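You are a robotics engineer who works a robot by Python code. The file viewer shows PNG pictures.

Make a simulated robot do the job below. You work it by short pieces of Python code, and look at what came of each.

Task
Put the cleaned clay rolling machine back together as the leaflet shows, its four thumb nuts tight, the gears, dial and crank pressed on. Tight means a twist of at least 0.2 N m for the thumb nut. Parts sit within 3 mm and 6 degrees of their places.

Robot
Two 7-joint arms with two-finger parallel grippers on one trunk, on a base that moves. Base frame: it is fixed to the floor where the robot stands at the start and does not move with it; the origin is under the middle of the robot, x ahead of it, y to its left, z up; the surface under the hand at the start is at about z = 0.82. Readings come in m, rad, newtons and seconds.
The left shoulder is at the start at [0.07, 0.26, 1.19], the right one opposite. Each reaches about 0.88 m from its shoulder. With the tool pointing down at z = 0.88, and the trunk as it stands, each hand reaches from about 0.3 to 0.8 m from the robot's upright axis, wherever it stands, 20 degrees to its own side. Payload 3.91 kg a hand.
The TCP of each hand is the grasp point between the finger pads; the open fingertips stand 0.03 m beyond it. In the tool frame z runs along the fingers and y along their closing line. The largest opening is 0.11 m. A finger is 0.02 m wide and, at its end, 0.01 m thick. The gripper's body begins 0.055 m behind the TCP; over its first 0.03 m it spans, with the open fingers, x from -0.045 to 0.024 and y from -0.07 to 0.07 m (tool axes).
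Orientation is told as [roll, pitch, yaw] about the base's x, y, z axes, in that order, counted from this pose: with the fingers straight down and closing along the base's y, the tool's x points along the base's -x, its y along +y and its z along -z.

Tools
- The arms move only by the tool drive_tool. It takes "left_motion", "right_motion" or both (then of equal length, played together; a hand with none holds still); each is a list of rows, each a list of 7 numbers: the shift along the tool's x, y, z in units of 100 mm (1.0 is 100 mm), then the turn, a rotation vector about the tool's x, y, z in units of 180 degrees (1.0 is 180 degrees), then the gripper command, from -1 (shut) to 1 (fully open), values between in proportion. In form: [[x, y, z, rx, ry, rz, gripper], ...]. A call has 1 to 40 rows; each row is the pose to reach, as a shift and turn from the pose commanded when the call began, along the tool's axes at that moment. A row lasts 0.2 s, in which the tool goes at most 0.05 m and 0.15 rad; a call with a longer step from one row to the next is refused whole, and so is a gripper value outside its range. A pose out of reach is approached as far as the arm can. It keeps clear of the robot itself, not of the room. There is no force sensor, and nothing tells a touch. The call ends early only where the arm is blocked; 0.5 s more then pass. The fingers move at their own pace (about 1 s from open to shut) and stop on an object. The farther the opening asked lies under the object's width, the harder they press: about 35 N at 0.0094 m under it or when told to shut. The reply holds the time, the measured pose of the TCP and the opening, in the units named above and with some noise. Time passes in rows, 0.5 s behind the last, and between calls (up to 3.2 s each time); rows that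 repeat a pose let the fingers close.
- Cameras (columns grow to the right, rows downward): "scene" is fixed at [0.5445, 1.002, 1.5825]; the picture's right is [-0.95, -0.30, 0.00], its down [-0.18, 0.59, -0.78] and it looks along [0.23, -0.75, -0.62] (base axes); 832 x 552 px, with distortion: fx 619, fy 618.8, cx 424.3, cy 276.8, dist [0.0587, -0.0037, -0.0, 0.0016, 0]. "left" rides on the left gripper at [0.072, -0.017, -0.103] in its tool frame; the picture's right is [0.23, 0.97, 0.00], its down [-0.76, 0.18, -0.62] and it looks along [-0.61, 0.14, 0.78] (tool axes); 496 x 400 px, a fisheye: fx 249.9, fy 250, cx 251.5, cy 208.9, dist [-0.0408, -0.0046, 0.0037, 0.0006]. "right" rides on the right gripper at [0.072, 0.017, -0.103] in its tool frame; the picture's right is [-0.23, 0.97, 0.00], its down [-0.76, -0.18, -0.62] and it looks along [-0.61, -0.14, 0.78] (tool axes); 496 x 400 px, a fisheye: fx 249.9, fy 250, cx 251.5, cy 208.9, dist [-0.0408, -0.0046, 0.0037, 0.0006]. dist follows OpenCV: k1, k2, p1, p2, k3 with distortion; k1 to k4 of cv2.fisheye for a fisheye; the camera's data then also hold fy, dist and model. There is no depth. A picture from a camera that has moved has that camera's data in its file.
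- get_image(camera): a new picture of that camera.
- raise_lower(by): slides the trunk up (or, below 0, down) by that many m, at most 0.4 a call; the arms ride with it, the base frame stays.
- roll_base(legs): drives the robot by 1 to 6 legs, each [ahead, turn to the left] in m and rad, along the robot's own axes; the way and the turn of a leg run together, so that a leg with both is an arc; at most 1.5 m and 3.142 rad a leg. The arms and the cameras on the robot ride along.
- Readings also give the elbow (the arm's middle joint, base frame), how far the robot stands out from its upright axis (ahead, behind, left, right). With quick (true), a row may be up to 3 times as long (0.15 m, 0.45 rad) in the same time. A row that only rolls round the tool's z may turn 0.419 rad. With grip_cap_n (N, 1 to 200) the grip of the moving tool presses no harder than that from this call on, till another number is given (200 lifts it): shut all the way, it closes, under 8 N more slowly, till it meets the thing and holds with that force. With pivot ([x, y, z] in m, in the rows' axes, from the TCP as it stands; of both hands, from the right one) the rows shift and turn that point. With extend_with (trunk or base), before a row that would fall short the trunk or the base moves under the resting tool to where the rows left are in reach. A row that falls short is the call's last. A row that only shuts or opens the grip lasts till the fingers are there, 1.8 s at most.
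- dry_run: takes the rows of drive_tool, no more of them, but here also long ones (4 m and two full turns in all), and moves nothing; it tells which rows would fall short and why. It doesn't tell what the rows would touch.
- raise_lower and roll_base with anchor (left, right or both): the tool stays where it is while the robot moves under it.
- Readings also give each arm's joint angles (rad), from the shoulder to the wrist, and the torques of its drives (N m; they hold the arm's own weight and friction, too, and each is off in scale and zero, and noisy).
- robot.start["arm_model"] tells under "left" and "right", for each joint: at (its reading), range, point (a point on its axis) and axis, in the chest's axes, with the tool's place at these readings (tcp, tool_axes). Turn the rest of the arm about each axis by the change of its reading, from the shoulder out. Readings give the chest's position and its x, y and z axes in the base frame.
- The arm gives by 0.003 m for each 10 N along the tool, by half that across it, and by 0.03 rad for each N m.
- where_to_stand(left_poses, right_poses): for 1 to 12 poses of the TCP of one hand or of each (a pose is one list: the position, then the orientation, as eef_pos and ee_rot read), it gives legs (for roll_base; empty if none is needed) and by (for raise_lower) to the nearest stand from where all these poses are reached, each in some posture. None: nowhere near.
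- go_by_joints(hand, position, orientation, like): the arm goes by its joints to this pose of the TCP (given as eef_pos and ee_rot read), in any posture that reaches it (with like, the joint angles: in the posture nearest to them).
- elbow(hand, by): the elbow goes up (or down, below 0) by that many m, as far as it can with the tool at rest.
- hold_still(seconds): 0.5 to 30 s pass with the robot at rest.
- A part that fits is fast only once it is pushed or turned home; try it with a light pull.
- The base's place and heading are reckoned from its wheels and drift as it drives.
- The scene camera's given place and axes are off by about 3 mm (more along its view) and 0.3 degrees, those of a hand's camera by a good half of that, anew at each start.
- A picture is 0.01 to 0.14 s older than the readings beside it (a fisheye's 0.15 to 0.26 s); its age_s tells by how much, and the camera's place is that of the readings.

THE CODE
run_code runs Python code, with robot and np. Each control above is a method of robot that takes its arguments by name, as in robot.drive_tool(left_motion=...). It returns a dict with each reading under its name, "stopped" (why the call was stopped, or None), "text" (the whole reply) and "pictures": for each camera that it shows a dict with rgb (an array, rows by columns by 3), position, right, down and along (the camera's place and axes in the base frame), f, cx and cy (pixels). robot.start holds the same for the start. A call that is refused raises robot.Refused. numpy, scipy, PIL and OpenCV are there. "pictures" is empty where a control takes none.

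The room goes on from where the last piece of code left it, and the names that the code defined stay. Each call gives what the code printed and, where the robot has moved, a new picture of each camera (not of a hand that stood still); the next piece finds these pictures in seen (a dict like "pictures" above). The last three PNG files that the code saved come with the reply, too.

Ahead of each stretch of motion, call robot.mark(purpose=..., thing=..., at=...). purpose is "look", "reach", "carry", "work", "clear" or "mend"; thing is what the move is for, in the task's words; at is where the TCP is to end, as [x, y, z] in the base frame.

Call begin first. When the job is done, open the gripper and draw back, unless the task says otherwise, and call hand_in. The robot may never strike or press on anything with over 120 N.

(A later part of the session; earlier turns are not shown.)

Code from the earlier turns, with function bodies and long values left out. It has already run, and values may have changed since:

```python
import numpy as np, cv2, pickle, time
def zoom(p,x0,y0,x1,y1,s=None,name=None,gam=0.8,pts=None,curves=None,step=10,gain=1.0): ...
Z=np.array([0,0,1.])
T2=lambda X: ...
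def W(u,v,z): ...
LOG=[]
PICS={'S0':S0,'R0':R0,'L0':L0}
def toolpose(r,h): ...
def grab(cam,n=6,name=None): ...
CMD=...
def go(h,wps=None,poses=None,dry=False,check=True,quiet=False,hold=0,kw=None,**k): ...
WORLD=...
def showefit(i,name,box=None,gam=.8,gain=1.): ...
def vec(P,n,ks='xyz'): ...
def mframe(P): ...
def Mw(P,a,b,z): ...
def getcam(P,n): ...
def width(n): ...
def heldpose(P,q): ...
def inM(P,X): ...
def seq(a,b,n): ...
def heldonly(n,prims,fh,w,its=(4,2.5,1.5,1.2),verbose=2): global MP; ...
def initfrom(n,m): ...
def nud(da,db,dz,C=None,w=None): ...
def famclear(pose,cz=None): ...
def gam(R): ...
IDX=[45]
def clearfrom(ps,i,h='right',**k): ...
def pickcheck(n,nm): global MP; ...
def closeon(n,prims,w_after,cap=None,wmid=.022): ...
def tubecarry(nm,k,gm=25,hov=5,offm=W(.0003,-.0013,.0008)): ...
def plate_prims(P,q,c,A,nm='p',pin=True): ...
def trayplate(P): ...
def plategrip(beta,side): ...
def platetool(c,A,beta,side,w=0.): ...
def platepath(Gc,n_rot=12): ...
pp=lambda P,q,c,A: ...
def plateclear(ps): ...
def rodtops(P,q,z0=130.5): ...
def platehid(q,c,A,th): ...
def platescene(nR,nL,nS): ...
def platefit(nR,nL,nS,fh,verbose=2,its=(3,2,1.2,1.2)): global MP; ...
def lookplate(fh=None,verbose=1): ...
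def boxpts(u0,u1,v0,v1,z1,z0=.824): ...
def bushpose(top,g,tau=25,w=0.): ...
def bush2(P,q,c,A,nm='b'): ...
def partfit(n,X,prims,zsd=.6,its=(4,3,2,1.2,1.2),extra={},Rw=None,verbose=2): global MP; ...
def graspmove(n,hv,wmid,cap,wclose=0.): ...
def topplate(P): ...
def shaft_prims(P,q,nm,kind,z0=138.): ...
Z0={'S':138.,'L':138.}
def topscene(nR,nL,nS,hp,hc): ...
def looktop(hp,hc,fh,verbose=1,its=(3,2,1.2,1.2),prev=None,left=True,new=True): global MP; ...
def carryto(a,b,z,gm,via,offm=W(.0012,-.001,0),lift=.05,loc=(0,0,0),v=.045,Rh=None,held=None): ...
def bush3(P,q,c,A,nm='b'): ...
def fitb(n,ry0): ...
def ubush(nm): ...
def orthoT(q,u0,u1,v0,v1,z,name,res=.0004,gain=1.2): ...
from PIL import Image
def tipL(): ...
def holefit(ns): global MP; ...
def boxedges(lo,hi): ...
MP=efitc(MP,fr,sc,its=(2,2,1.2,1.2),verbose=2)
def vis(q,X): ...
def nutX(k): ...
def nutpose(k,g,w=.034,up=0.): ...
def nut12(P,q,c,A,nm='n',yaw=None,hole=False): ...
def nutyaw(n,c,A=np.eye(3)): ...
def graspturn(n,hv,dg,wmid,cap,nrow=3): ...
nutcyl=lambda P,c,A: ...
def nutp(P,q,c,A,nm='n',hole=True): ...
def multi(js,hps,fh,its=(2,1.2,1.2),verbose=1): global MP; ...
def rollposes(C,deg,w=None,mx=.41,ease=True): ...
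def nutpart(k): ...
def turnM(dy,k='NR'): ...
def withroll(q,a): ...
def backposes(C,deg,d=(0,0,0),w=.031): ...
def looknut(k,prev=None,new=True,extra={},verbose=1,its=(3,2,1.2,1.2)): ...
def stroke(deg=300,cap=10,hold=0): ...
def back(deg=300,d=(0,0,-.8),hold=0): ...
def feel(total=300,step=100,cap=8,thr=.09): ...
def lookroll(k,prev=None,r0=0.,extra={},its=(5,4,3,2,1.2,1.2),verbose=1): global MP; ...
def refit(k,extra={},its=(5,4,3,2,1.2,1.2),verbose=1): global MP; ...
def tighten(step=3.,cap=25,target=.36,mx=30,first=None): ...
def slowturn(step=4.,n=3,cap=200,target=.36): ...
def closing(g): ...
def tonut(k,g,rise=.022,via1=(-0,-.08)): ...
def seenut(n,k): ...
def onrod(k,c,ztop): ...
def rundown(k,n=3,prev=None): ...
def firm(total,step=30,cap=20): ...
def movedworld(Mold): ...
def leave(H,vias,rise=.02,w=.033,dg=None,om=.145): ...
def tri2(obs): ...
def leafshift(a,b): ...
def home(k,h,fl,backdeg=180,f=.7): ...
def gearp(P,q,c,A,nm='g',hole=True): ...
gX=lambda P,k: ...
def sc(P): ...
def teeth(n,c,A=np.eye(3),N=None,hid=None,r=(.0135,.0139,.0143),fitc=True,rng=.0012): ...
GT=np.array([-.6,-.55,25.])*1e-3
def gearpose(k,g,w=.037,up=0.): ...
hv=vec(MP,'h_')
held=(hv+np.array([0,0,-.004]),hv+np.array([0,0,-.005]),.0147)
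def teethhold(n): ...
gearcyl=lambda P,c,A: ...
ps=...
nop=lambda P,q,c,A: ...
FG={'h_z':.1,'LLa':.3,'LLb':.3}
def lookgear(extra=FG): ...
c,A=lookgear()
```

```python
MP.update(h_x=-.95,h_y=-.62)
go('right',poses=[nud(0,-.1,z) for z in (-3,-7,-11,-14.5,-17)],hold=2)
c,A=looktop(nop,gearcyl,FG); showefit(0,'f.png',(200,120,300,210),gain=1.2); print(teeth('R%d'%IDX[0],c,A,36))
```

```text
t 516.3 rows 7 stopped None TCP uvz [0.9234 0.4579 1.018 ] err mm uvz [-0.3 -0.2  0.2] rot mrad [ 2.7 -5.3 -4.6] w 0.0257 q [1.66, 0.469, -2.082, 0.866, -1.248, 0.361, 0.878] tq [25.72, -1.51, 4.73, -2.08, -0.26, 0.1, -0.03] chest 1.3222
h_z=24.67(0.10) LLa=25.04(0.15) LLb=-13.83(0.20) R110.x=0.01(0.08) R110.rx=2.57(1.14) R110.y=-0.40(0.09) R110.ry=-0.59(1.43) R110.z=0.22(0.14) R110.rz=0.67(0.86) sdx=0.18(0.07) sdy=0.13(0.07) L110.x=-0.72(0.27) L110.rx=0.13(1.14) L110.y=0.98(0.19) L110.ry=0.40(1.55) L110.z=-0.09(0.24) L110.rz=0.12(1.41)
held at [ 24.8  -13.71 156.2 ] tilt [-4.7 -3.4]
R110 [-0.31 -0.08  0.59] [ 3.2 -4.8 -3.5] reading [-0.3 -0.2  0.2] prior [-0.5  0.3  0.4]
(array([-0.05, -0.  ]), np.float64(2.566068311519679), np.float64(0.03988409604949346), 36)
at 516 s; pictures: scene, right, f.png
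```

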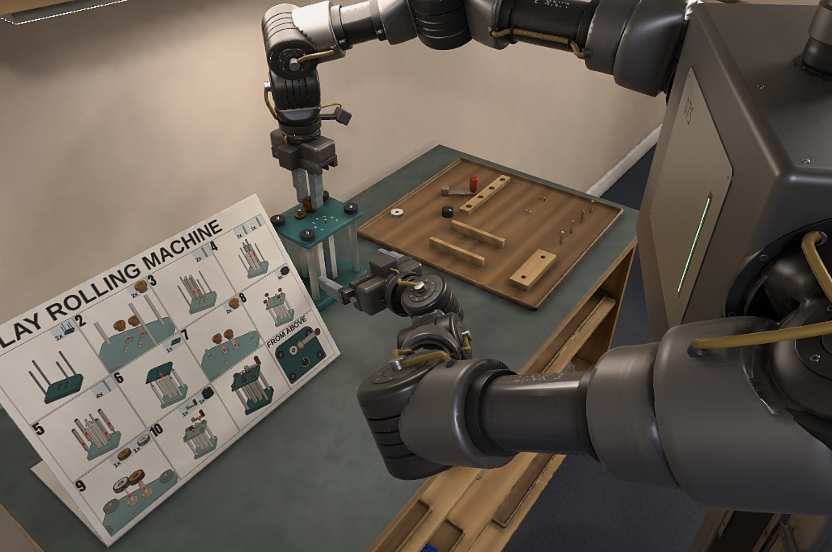

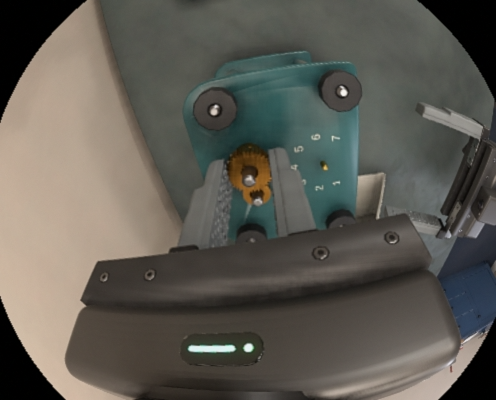

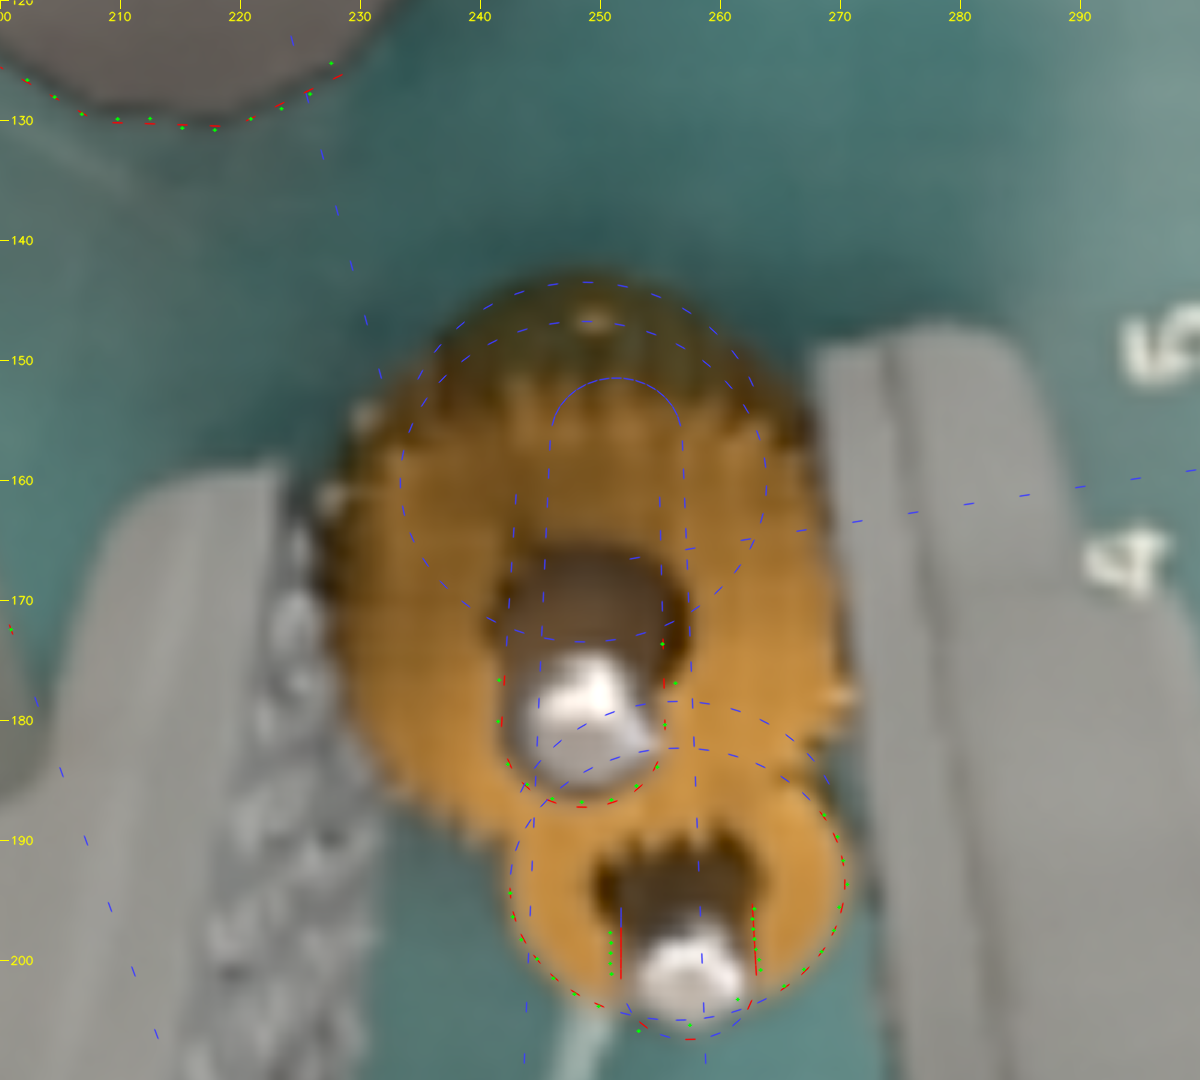

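```python
robot.mark(purpose='work',thing='brass gear',at=(CMD['right'][0]-Z*.007).round(4).tolist())
go('right',poses=[nud(0,0,z) for z in (-2.5,-5,-7.2,-9)],hold=2)
c,A=looktop(nop,gearcyl,FG); showefit(0,'f.png',(200,120,300,210),gain=1.2); print(teeth('R%d'%IDX[0],c,A,36))
```

```text
t 517.6 rows 6 stopped None TCP uvz [0.9228 0.4589 1.0117] err mm uvz [-1.   0.8  2.9] rot mrad [ 2.7 -5.3 -4.6] w 0.0257 q [1.646, 0.466, -2.084, 0.853, -1.239, 0.361, 0.874] tq [22.66, -1.16, 3.65, -1.52, -0.25, -0.03, -0.02] chest 1.3237
h_z=24.65(0.10) LLa=24.96(0.15) LLb=-13.95(0.24) R111.x=-0.23(0.08) R111.rx=2.91(1.16) R111.y=-0.74(0.08) R111.ry=-1.12(1.43) R111.z=0.39(0.14) R111.rz=0.05(0.89) sdx=0.18(0.08) sdy=0.14(0.07) L111.x=-0.72(0.28) L111.rx=0.76(1.14) L111.y=1.58(0.20) L111.ry=0.05(1.56) L111.z=0.40(0.24) L111.rz=-0.06(1.41)
held at [ 24.71 -14.13 150.37] tilt [-5.  -4.4]
R111 [-0.42 -0.52  3.74] [ 4.3 -5.1 -4. ] reading [-1.   0.8  2.9] prior [-0.4  0.3  3.3]
(array([-0.1, -0. ]), np.float64(2.187712776217252), np.float64(0.036057422237562295), 36)
at 518 s; pictures: scene, right, f.png
```

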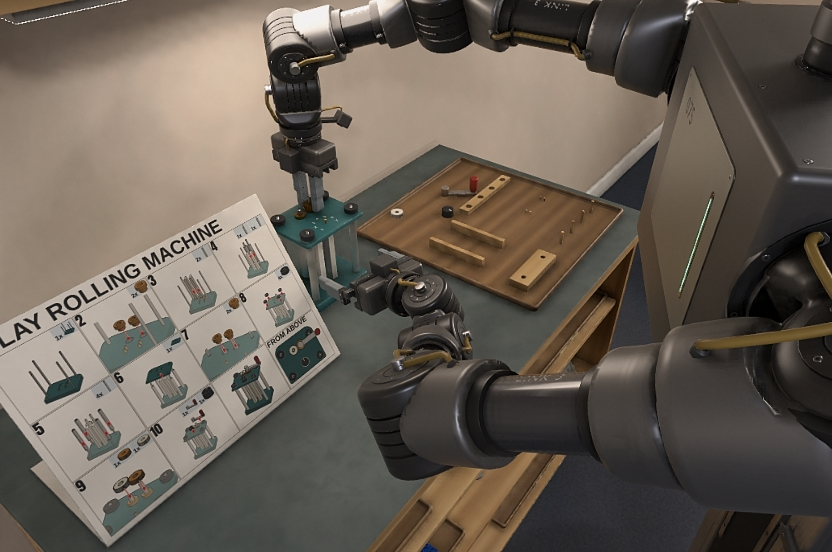

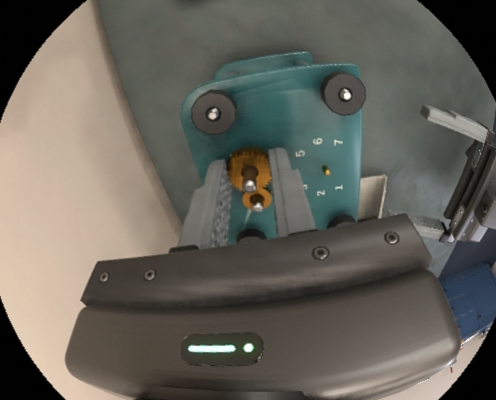

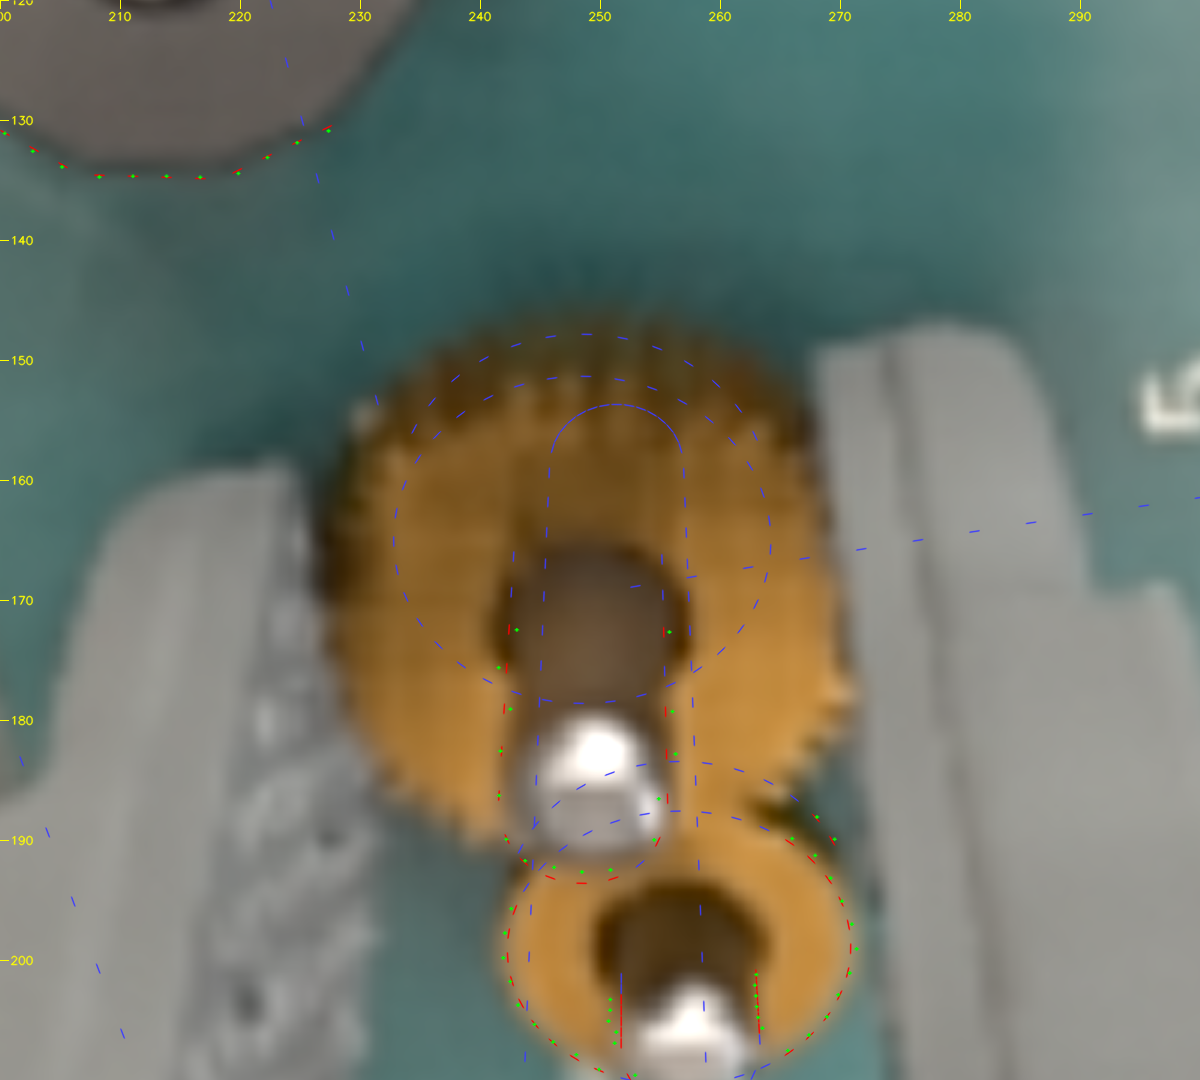

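```python
go('right',poses=[nud(0,0,z) for z in (-2,-4,-5.2)],hold=2)
c,A=looktop(nop,gearcyl,FG); showefit(0,'f.png',(200,120,300,210),gain=1.2); print(teeth('R%d'%IDX[0],c,A,36))
```

```text
t 518.8 rows 5 stopped None TCP uvz [0.924  0.4588 1.0121] err mm uvz [0.2 0.7 8.5] rot mrad [-0.3 -3.3  1.4] w 0.0257 q [1.642, 0.456, -2.089, 0.834, -1.237, 0.37, 0.862] tq [16.79, -2.31, 3.3, 0.3, 0.05, 0.79, -0.1] chest 1.3232
h_z=24.63(0.10) LLa=25.00(0.14) LLb=-13.92(0.25) R112.x=-0.01(0.08) R112.rx=2.21(1.21) R112.y=-0.37(0.09) R112.ry=-1.54(1.50) R112.z=-0.08(0.15) R112.rz=-4.03(0.89) sdx=0.22(0.08) sdy=0.14(0.07) L112.x=-1.35(0.27) L112.rx=0.00(1.13) L112.y=0.73(0.20) L112.ry=0.38(1.56) L112.z=-0.06(0.24) L112.rz=0.01(1.40)
held at [ 25.09 -13.5  150.21] tilt [-5.1 -2.9]
R112 [-0.03  0.13  8.76] [ 2.7 -5.2 -1.9] reading [0.2 0.7 8.5] prior [-0.1  0.5  8.8]
(array([ 0.05, -0.  ]), np.float64(2.0619733983051507), np.float64(0.03632206871689459), 36)
at 519 s; pictures: scene, f.png
```

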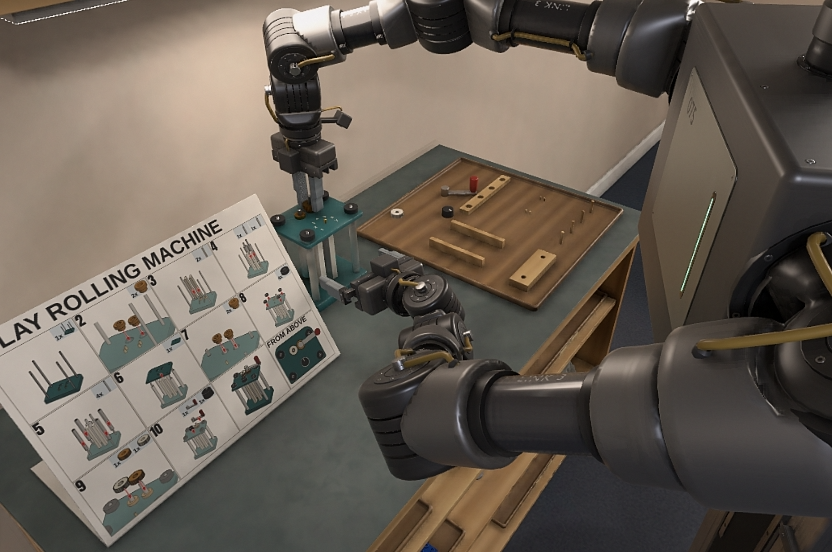

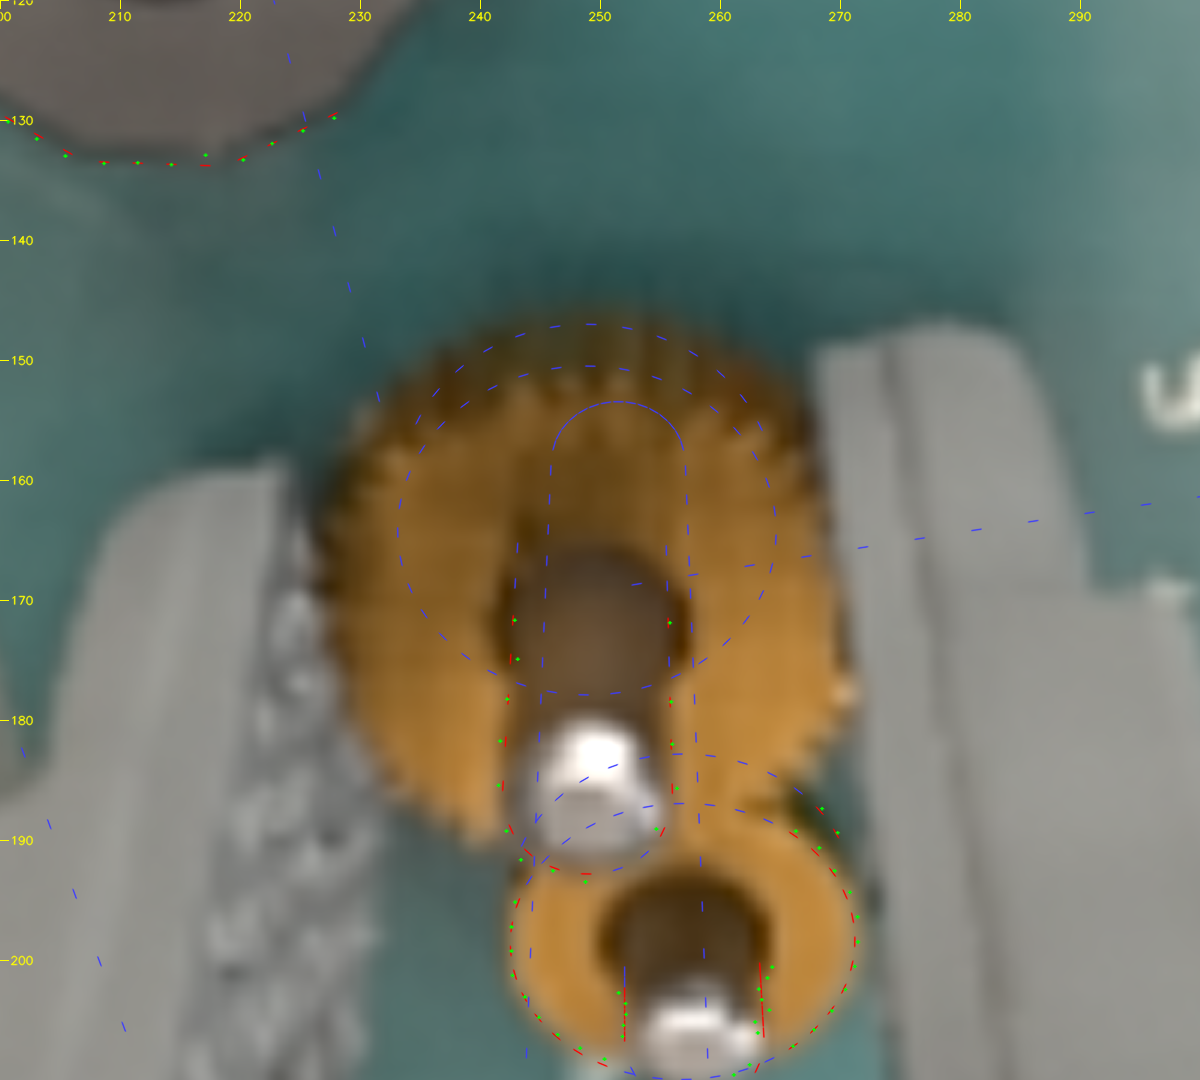

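```python
go('right',poses=[nud(0,0,z) for z in (-2.5,-5,-7)],hold=2)
c,A=looktop(nop,gearcyl,FG); showefit(0,'f.png',(200,120,300,210),gain=1.2); print(teeth('R%d'%IDX[0],c,A,36))
```

```text
t 519.8 rows 5 stopped None TCP uvz [0.9238 0.4586 1.0072] err mm uvz [ 0.1  0.5 10.6] rot mrad [ 0.7 -7.3  5.4] w 0.0257 q [1.634, 0.45, -2.093, 0.819, -1.23, 0.375, 0.853] tq [14.28, -2.0, 2.53, 0.25, 0.07, 0.34, 0.04] chest 1.3227
h_z=24.61(0.10) LLa=25.12(0.14) LLb=-13.91(0.25) R113.x=0.26(0.07) R113.rx=3.51(1.22) R113.y=-0.56(0.08) R113.ry=-1.57(1.49) R113.z=0.87(0.15) R113.rz=0.08(0.88) sdx=0.23(0.08) sdy=0.12(0.07) L113.x=-1.25(0.28) L113.rx=-0.17(1.14) L113.y=0.37(0.20) L113.ry=0.42(1.56) L113.z=0.14(0.24) L113.rz=-0.55(1.41)
held at [ 25.3  -12.87 146.55] tilt [-6.7 -3.7]
R113 [ 0.17  0.73 12.08] [ 3.4 -6.9  4.3] reading [ 0.1  0.5 10.6] prior [-0.3  1.2 11.2]
(array([1.15, 1.15]), np.float64(1.6647050754676789), np.float64(0.013977164545812307), 36)
at 520 s; pictures: scene, right, f.png
```

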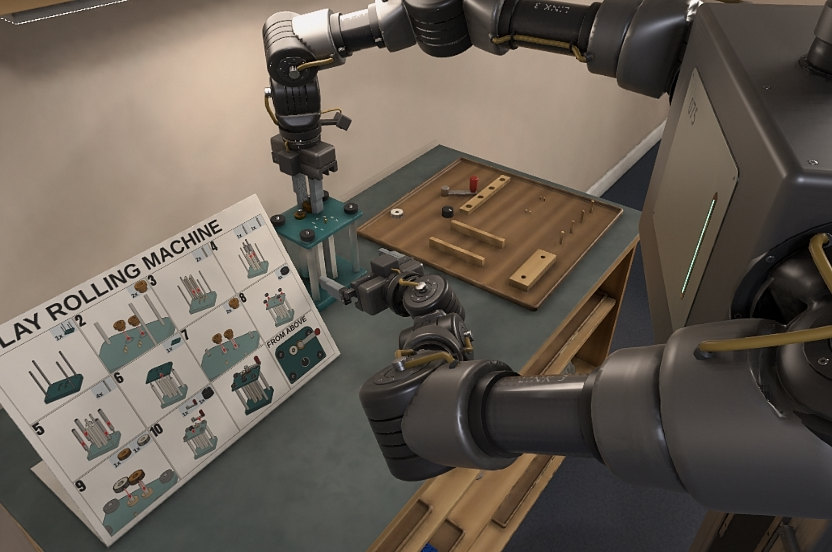

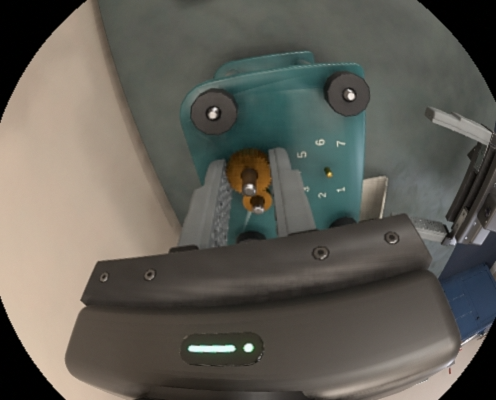

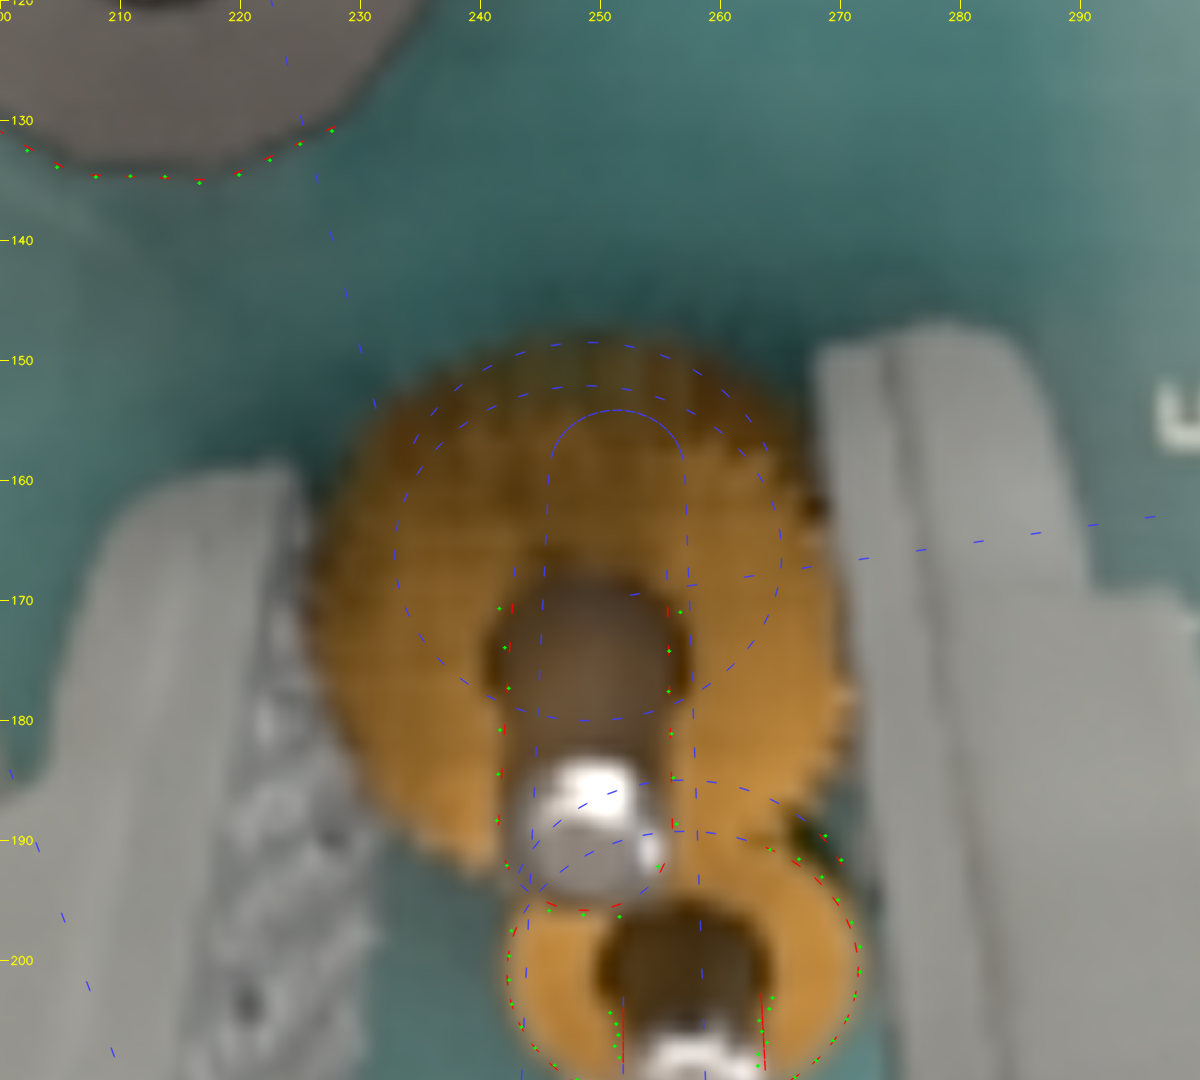

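```python
import inspect
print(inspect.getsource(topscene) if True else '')
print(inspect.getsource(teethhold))
print(FG,Z0,{k:round(v,2) for k,v in MP.items() if k.startswith(('h_','g','LL','LS','SS'))})
c,A=looktop(nop,gearcyl,{'h_z':3,'LLa':.3,'LLb':.3},new=False)
print(MP['h_z'])
zoom(PICS['L113'],150,100,400,330,name='a.png')
zoom(PICS['R113'],130,130,400,380,name='b.png')
```

```text
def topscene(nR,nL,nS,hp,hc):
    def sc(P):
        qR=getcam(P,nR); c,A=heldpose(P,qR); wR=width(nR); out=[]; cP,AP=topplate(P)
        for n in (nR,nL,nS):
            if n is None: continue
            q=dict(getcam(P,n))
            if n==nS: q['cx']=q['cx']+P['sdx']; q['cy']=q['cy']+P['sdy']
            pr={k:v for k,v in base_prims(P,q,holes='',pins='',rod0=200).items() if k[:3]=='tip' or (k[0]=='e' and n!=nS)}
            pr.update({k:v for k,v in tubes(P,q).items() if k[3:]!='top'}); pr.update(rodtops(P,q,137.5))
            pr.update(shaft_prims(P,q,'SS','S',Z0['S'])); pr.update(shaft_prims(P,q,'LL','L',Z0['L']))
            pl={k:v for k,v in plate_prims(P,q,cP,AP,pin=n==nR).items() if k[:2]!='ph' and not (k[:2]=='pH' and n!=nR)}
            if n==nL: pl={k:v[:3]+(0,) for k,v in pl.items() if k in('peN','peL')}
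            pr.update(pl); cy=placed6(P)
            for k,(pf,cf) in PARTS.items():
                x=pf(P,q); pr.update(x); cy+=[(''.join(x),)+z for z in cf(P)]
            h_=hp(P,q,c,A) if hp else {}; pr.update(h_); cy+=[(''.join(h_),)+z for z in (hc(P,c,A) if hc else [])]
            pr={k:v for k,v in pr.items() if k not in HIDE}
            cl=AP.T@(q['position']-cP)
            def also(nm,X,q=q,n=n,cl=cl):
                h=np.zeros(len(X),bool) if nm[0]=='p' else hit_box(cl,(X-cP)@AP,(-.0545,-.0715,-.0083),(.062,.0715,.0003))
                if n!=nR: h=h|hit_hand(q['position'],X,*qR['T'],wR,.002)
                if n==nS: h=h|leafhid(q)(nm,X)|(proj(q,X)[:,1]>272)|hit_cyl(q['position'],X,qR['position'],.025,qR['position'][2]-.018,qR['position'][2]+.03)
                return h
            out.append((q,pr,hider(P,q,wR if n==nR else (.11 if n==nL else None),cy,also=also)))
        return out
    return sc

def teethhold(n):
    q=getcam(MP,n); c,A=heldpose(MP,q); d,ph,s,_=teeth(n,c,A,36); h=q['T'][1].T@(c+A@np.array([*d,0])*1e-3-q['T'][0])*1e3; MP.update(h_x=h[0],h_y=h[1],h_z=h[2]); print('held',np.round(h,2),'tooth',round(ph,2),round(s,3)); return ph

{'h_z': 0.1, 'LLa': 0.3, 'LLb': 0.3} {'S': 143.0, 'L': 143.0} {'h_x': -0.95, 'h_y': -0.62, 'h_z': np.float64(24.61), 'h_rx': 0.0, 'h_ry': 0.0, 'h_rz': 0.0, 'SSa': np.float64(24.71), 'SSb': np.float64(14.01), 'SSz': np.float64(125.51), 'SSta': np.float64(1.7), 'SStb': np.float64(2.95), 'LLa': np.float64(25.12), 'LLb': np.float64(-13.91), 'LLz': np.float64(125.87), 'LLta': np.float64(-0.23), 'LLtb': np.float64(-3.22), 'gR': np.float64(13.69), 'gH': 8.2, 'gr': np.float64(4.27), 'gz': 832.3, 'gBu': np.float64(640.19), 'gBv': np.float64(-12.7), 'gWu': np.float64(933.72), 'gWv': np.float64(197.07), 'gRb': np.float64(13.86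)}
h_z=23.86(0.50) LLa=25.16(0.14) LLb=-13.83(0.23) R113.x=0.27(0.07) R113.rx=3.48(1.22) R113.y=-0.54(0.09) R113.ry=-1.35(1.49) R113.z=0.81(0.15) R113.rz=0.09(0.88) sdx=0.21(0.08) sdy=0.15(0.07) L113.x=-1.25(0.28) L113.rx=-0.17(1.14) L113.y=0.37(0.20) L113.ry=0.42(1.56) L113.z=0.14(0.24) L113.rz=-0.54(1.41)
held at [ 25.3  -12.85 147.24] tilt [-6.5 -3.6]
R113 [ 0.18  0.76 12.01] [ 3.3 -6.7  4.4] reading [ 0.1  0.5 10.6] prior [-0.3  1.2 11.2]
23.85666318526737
at 520 s; pictures: a.png, b.png
```

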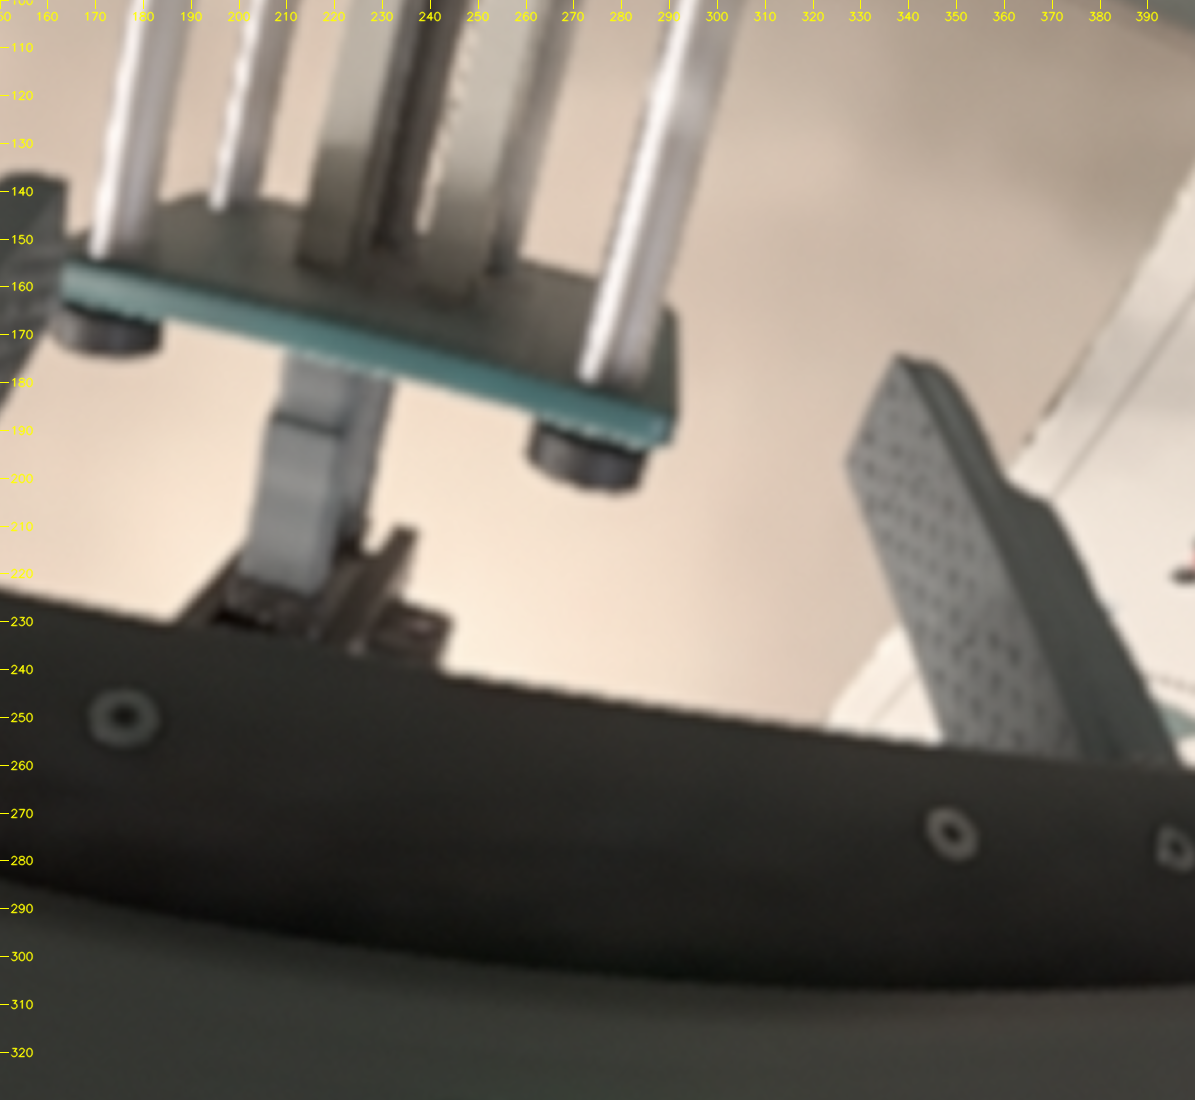

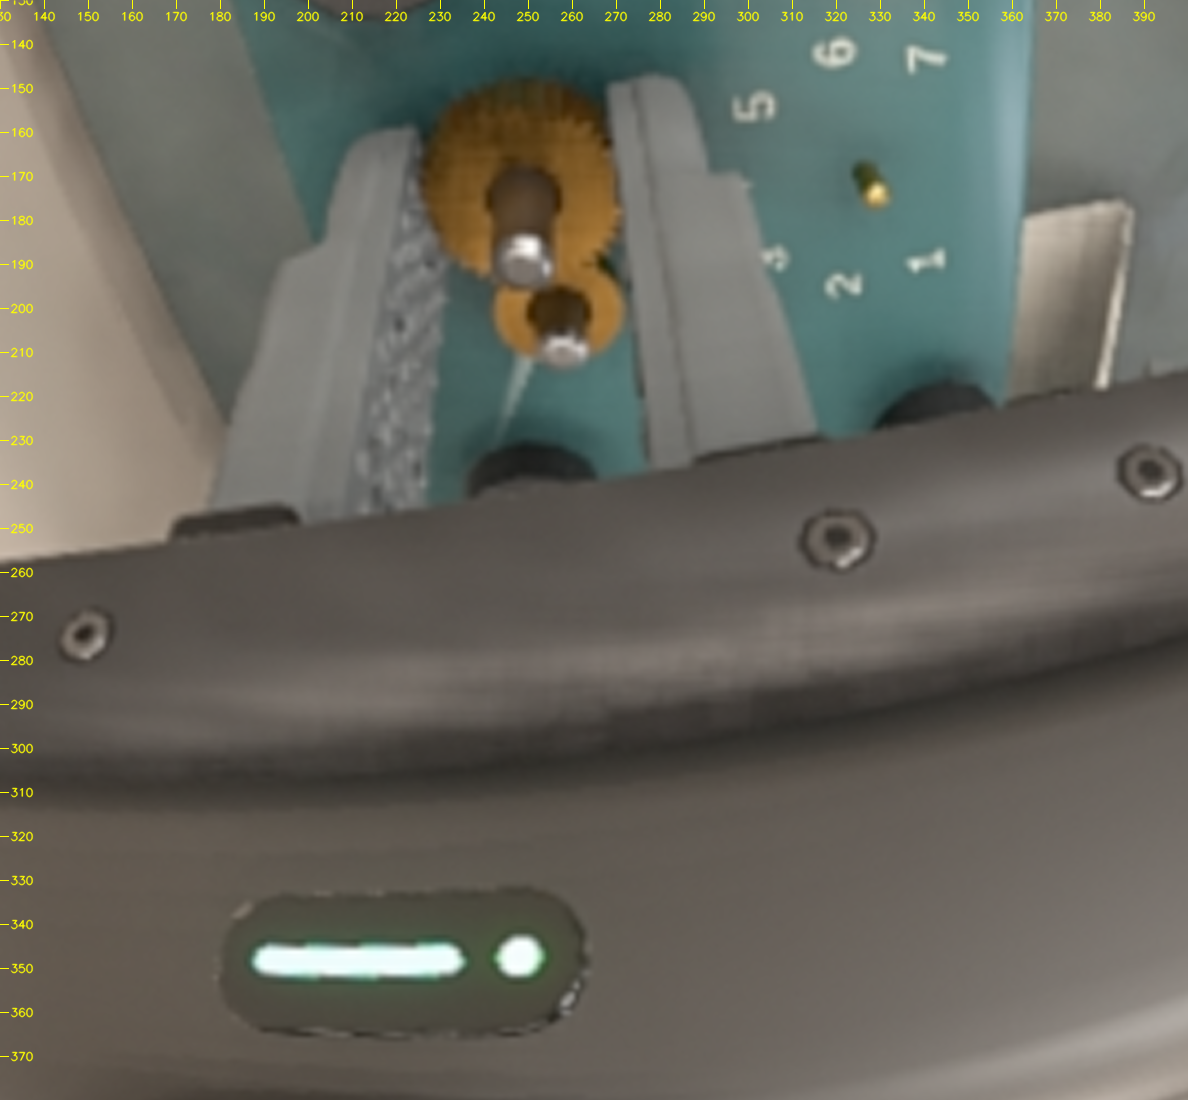

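```python
def gearz(n,z0=150.,ab=None):
    q=getcam(MP,n); AM=mframe(MP)[1]; ab=ab if ab is not None else np.array([MP['LLa']+MP['LLta']*.025,MP['LLb']+MP['LLtb']*.025])
    c=Mw(MP,ab[0],ab[1],z0); d,ph,s,_=teeth(n,c,AM,36)
    X=c+AM@np.array([*d,0])*1e-3; cam=q['position']; r=X-cam; rM=AM.T@r; cM=inM(MP,cam)
    # point on ray nearest to the axis
    t=((ab-cM[:2])@rM[:2])/(rM[:2]@rM[:2]); Y=cM+t*rM
    print(n,'d',np.round(d,2),'phase',round(ph,2),round(s,3),'on ray',np.round(Y,2),'TCP',np.round(inM(MP,q['T'][0]),2)); return Y
for n in ['R110','R111','R112','R113']:
    try: gearz(n)
    except Exception as e: print(n,e)
ims=[]
for n in ['R111','R112','R113']:
    ims.append(cv2.resize(PICS[n]['rgb'][135:235,205:305],None,fx=5,fy=5,interpolation=cv2.INTER_CUBIC))
Image.fromarray(np.hstack(ims)).save('a.png')
```

```text
R110 d [-0.75 -1.2 ] phase 8.38 0.006 on ray [ 24.69 -13.81 147.62] TCP [ 24.18 -14.84 180.86]
R111 d [-0.45 -0.05] phase 2.6 0.033 on ray [ 24.74 -13.82 149.76] TCP [ 24.08 -15.28 175.01]
R112 d [-0.   0.5] phase 2.59 0.033 on ray [ 25.05 -13.89 150.82] TCP [ 24.46 -14.62 174.83]
R113 d [-0.   0.5] phase 2.09 0.021 on ray [ 25.05 -13.89 150.8 ] TCP [ 24.64 -13.99 171.09]
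at 520 s; pictures: a.png
```

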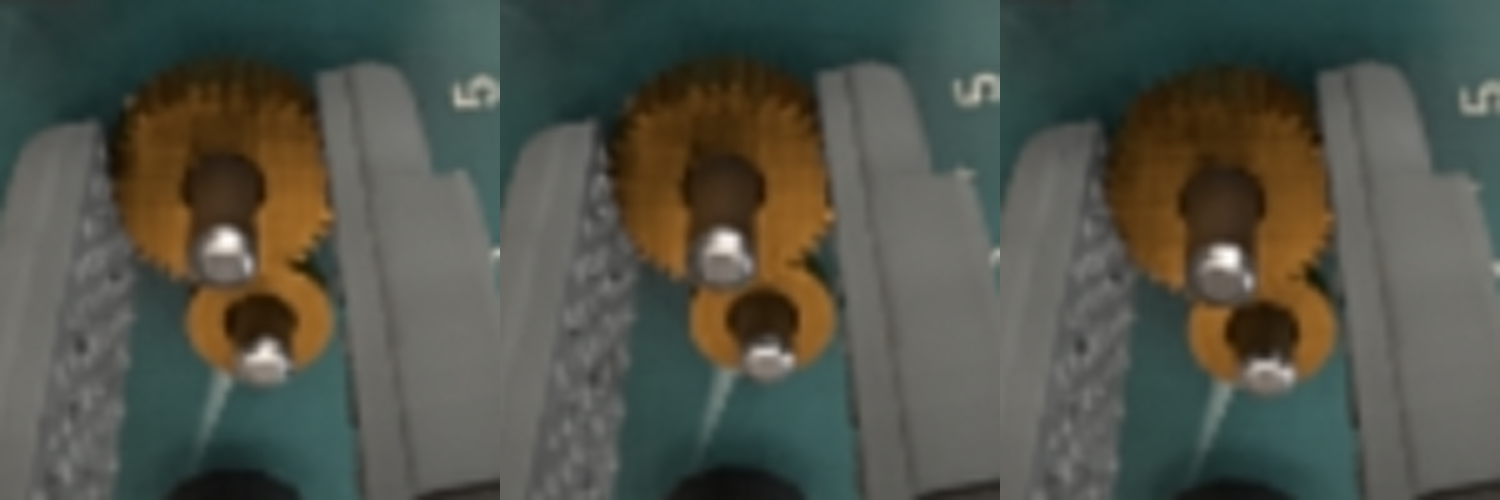

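```python
C=CMD['right']; T=nud(0,0,16.5)
robot.mark(purpose='work',thing='brass gear',at=[float(x) for x in T[0]])
r=go('right',poses=seq(C,T,3),hold=2)
MP['h_z']=20.5
c,A=looktop(nop,gearcyl,{'LLa':.3,'LLb':.3,'LLz':3},prev='R113')
gearz('R114')
ims=[]
for n in ['R112','R113','R114']:
    ims.append(cv2.resize(PICS[n]['rgb'][135:235,205:305],None,fx=5,fy=5,interpolation=cv2.INTER_CUBIC))
Image.fromarray(np.hstack(ims)).save('a.png')
```

```text
t 521.2 rows 5 stopped None TCP uvz [0.9246 0.4584 1.0137] err mm uvz [0.9 0.3 0.6] rot mrad [ 1.7  1.7 -4.5] w 0.025 q [1.648, 0.459, -2.082, 0.838, -1.25, 0.372, 0.862] tq [25.66, -1.32, 4.47, -2.23, -0.22, 0.21, -0.08] chest 1.3237
LLa=25.11(0.23) LLb=-13.93(0.28) LLz=120.11(0.67) R114.x=0.02(0.11) R114.rx=-1.97(1.48) R114.y=1.08(0.13) R114.ry=0.68(1.69) R114.z=2.59(0.22) R114.rz=-0.48(1.41) sdx=0.25(0.08) sdy=0.12(0.07) L114.x=-1.26(0.27) L114.rx=-0.15(1.16) L114.y=1.11(0.20) L114.ry=0.37(1.56) L114.z=0.62(0.24) L114.rz=0.23(1.42)
held at [ 25.19 -11.59 158.81] tilt [0.6 0.2]
R114 [0.27 2.12 3.73] [-0.1  0.6 -5.4] reading [0.9 0.3 0.6] prior [0.6 1.1 1.1]
R114 d [ 0.3  -0.45] phase 4.39 0.007 on ray [ 25.49 -14.09 149.32] TCP [ 24.68 -12.62 179.31]
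at 521 s; pictures: scene, right, a.png
```

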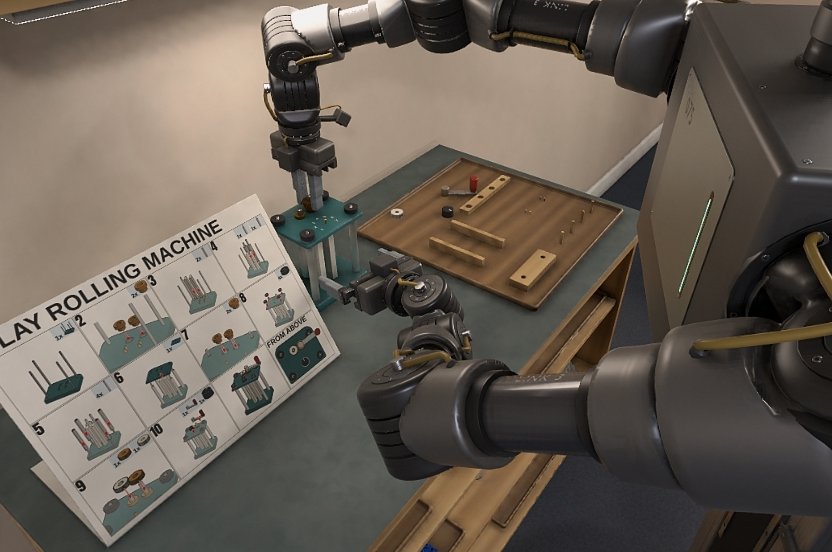

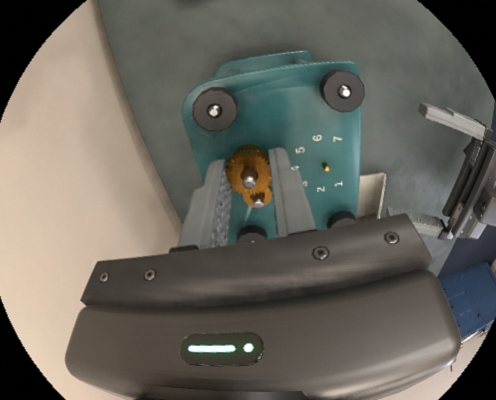

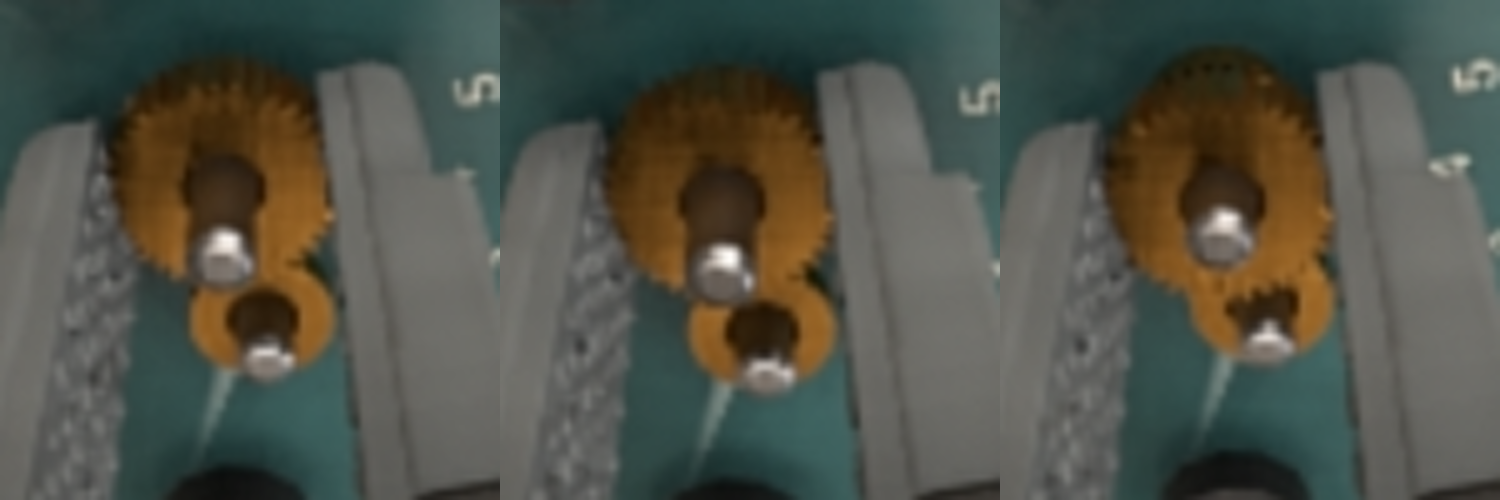

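```python
MP['LLz']=125.87; Z0['L']=160.
initfrom('R114','R110')
c,A=looktop(None,None,{'LLa':.2,'LLb':.2},new=False)
gearz('R114',157.)
showefit(0,'a.png',(150,50,400,260))
for i in range(len(LOG)-8,len(LOG)):
    r=LOG[i]; print(i,r['time'],np.round(T2(toolpose(r,'right')[0])*1e3,1),r['right_joint torques'],r['right_gripper_width'])
```

```text
LLa=25.22(0.13) LLb=-14.01(0.17) R114.x=-0.44(0.08) R114.rx=3.30(1.11) R114.y=-0.53(0.09) R114.ry=-1.43(1.44) R114.z=0.95(0.14) R114.rz=0.81(0.89) sdx=0.18(0.08) sdy=0.15(0.07) L114.x=-1.26(0.27) L114.rx=-0.15(1.16) L114.y=1.11(0.20) L114.ry=0.37(1.56) L114.z=0.62(0.24) L114.rz=0.23(1.42)
R114 [0.35 0.45 2.09] [ 5.5  0.3 -4.1] reading [0.9 0.3 0.6] prior [0.6 1.1 1.1]
R114 d [-1.2   0.65] phase 6.55 0.026 on ray [ 23.94 -13.85 157.68] TCP [ 24.82 -14.29 177.66]
197 509.0 [638.2 -13.2 856.7] [2.65, 0.0, 4.73, -0.36, -0.37, 0.02, -0.09] 0.0257
198 513.4 [ 921.8  456.9 1042.3] [26.07, -1.25, 4.88, -2.27, -0.4, 0.18, -0.03] 0.0257
199 514.9 [ 923.6  459.2 1034.8] [26.47, -2.05, 5.48, -1.46, -0.26, 0.46, -0.06] 0.0257
200 516.3 [ 923.4  457.9 1018. ] [25.72, -1.51, 4.73, -2.08, -0.26, 0.1, -0.03] 0.0257
201 517.6 [ 922.8  458.9 1011.7] [22.66, -1.16, 3.65, -1.52, -0.25, -0.03, -0.02] 0.0257
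202 518.8 [ 924.   458.8 1012.1] [16.79, -2.31, 3.3, 0.3, 0.05, 0.79, -0.1] 0.0257
203 519.8 [ 923.8  458.6 1007.2] [14.28, -2.0, 2.53, 0.25, 0.07, 0.34, 0.04] 0.0257
204 521.2 [ 924.6  458.4 1013.7] [25.66, -1.32, 4.47, -2.23, -0.22, 0.21, -0.08] 0.025
at 521 s; pictures: a.png
```

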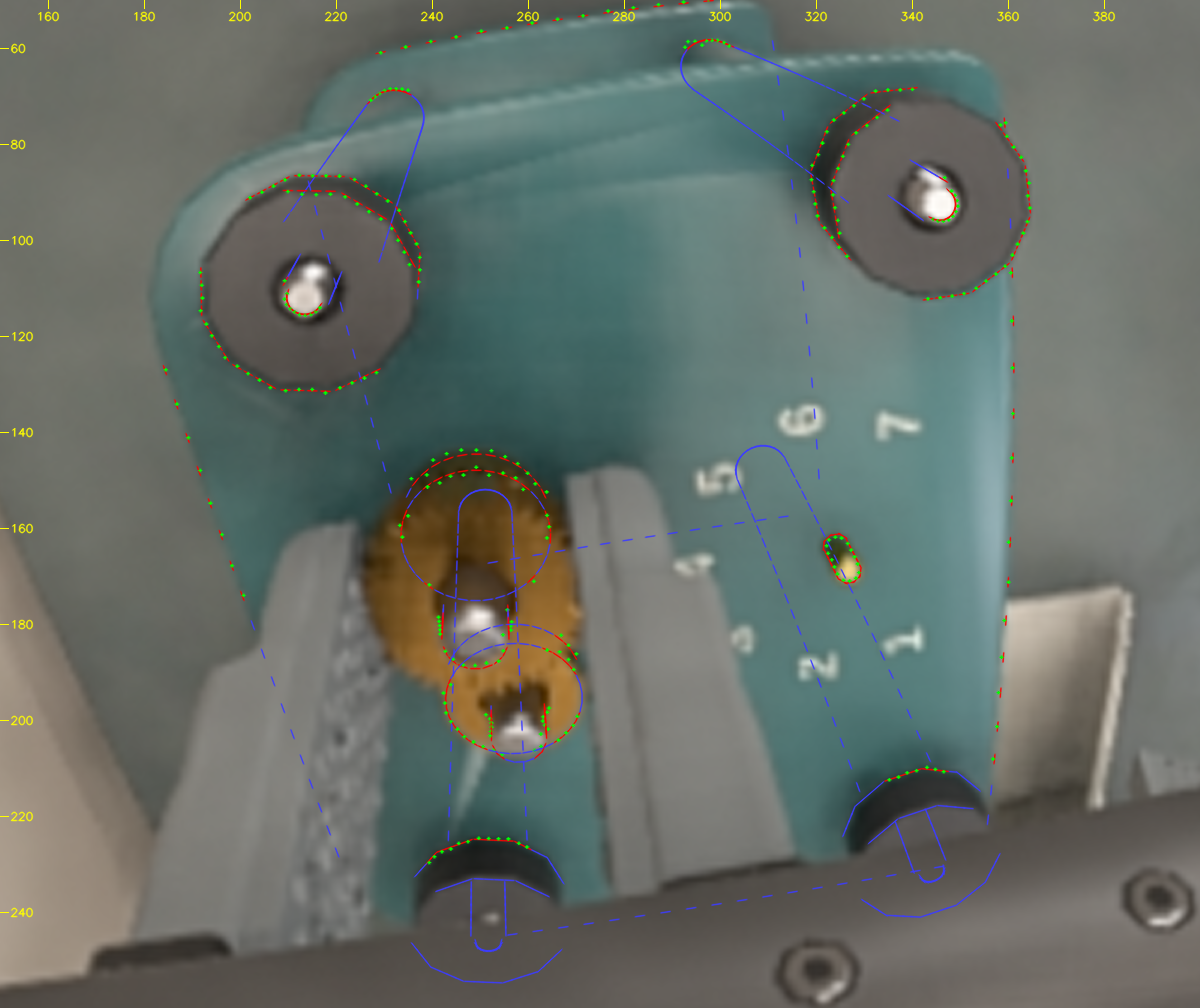

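```python
MP['h_z']=20.4
robot.mark(purpose='mend',thing='brass gear',at=[float(x) for x in nud(0,0,-7)[0]])
prof=[]; zc=157.25
def step(dz,name=None,da=0,db=0):
    global zc
    zc+=dz; r=go('right',poses=[nud(da,db,dz)],hold=1,quiet=True,check=False)
    z=toolpose(r,'right')[0][2]*1e3; tq=r['right_joint torques']
    print('cmd top %.1f'%zc,'read z %.1f'%z,'err %.1f'%(z-CMD['right'][0][2]*1e3),'tq',tq,'w',r['right_gripper_width'],'chest',r['chest position'][2])
    if name: grab('right',4,name)
    return r
step(-4.0,'G1'); step(-2,'G2'); step(-2,'G3'); step(-2,'G4'); step(-2,'G5')
ims=[cv2.resize(PICS[n]['rgb'][135:235,220:280],None,fx=5,fy=5,interpolation=cv2.INTER_CUBIC) for n in ['G1','G2','G3','G4','G5']]
Image.fromarray(np.hstack(ims)).save('a.png')
```

```text
cmd top 153.2 read z 1009.0 err -0.1 tq [26.32, -0.59, 4.58, -2.07, -0.3, 0.09, -0.03] w 0.025 chest 1.3237
cmd top 151.2 read z 1009.2 err 2.1 tq [24.54, -1.68, 3.97, -1.48, -0.34, 0.29, 0.01] w 0.025 chest 1.3229
cmd top 149.2 read z 1009.0 err 3.9 tq [22.05, -1.43, 4.13, -1.28, -0.11, 0.54, -0.01] w 0.025 chest 1.3229
cmd top 147.2 read z 1008.9 err 5.8 tq [20.48, -0.94, 3.52, -0.48, 0.0, 0.32, -0.05] w 0.025 chest 1.3237
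cmd top 145.2 read z 1008.9 err 7.8 tq [18.34, -1.03, 2.94, 0.05, -0.3, 0.47, -0.04] w 0.025 chest 1.3237
at 524 s; pictures: scene, right, a.png
```

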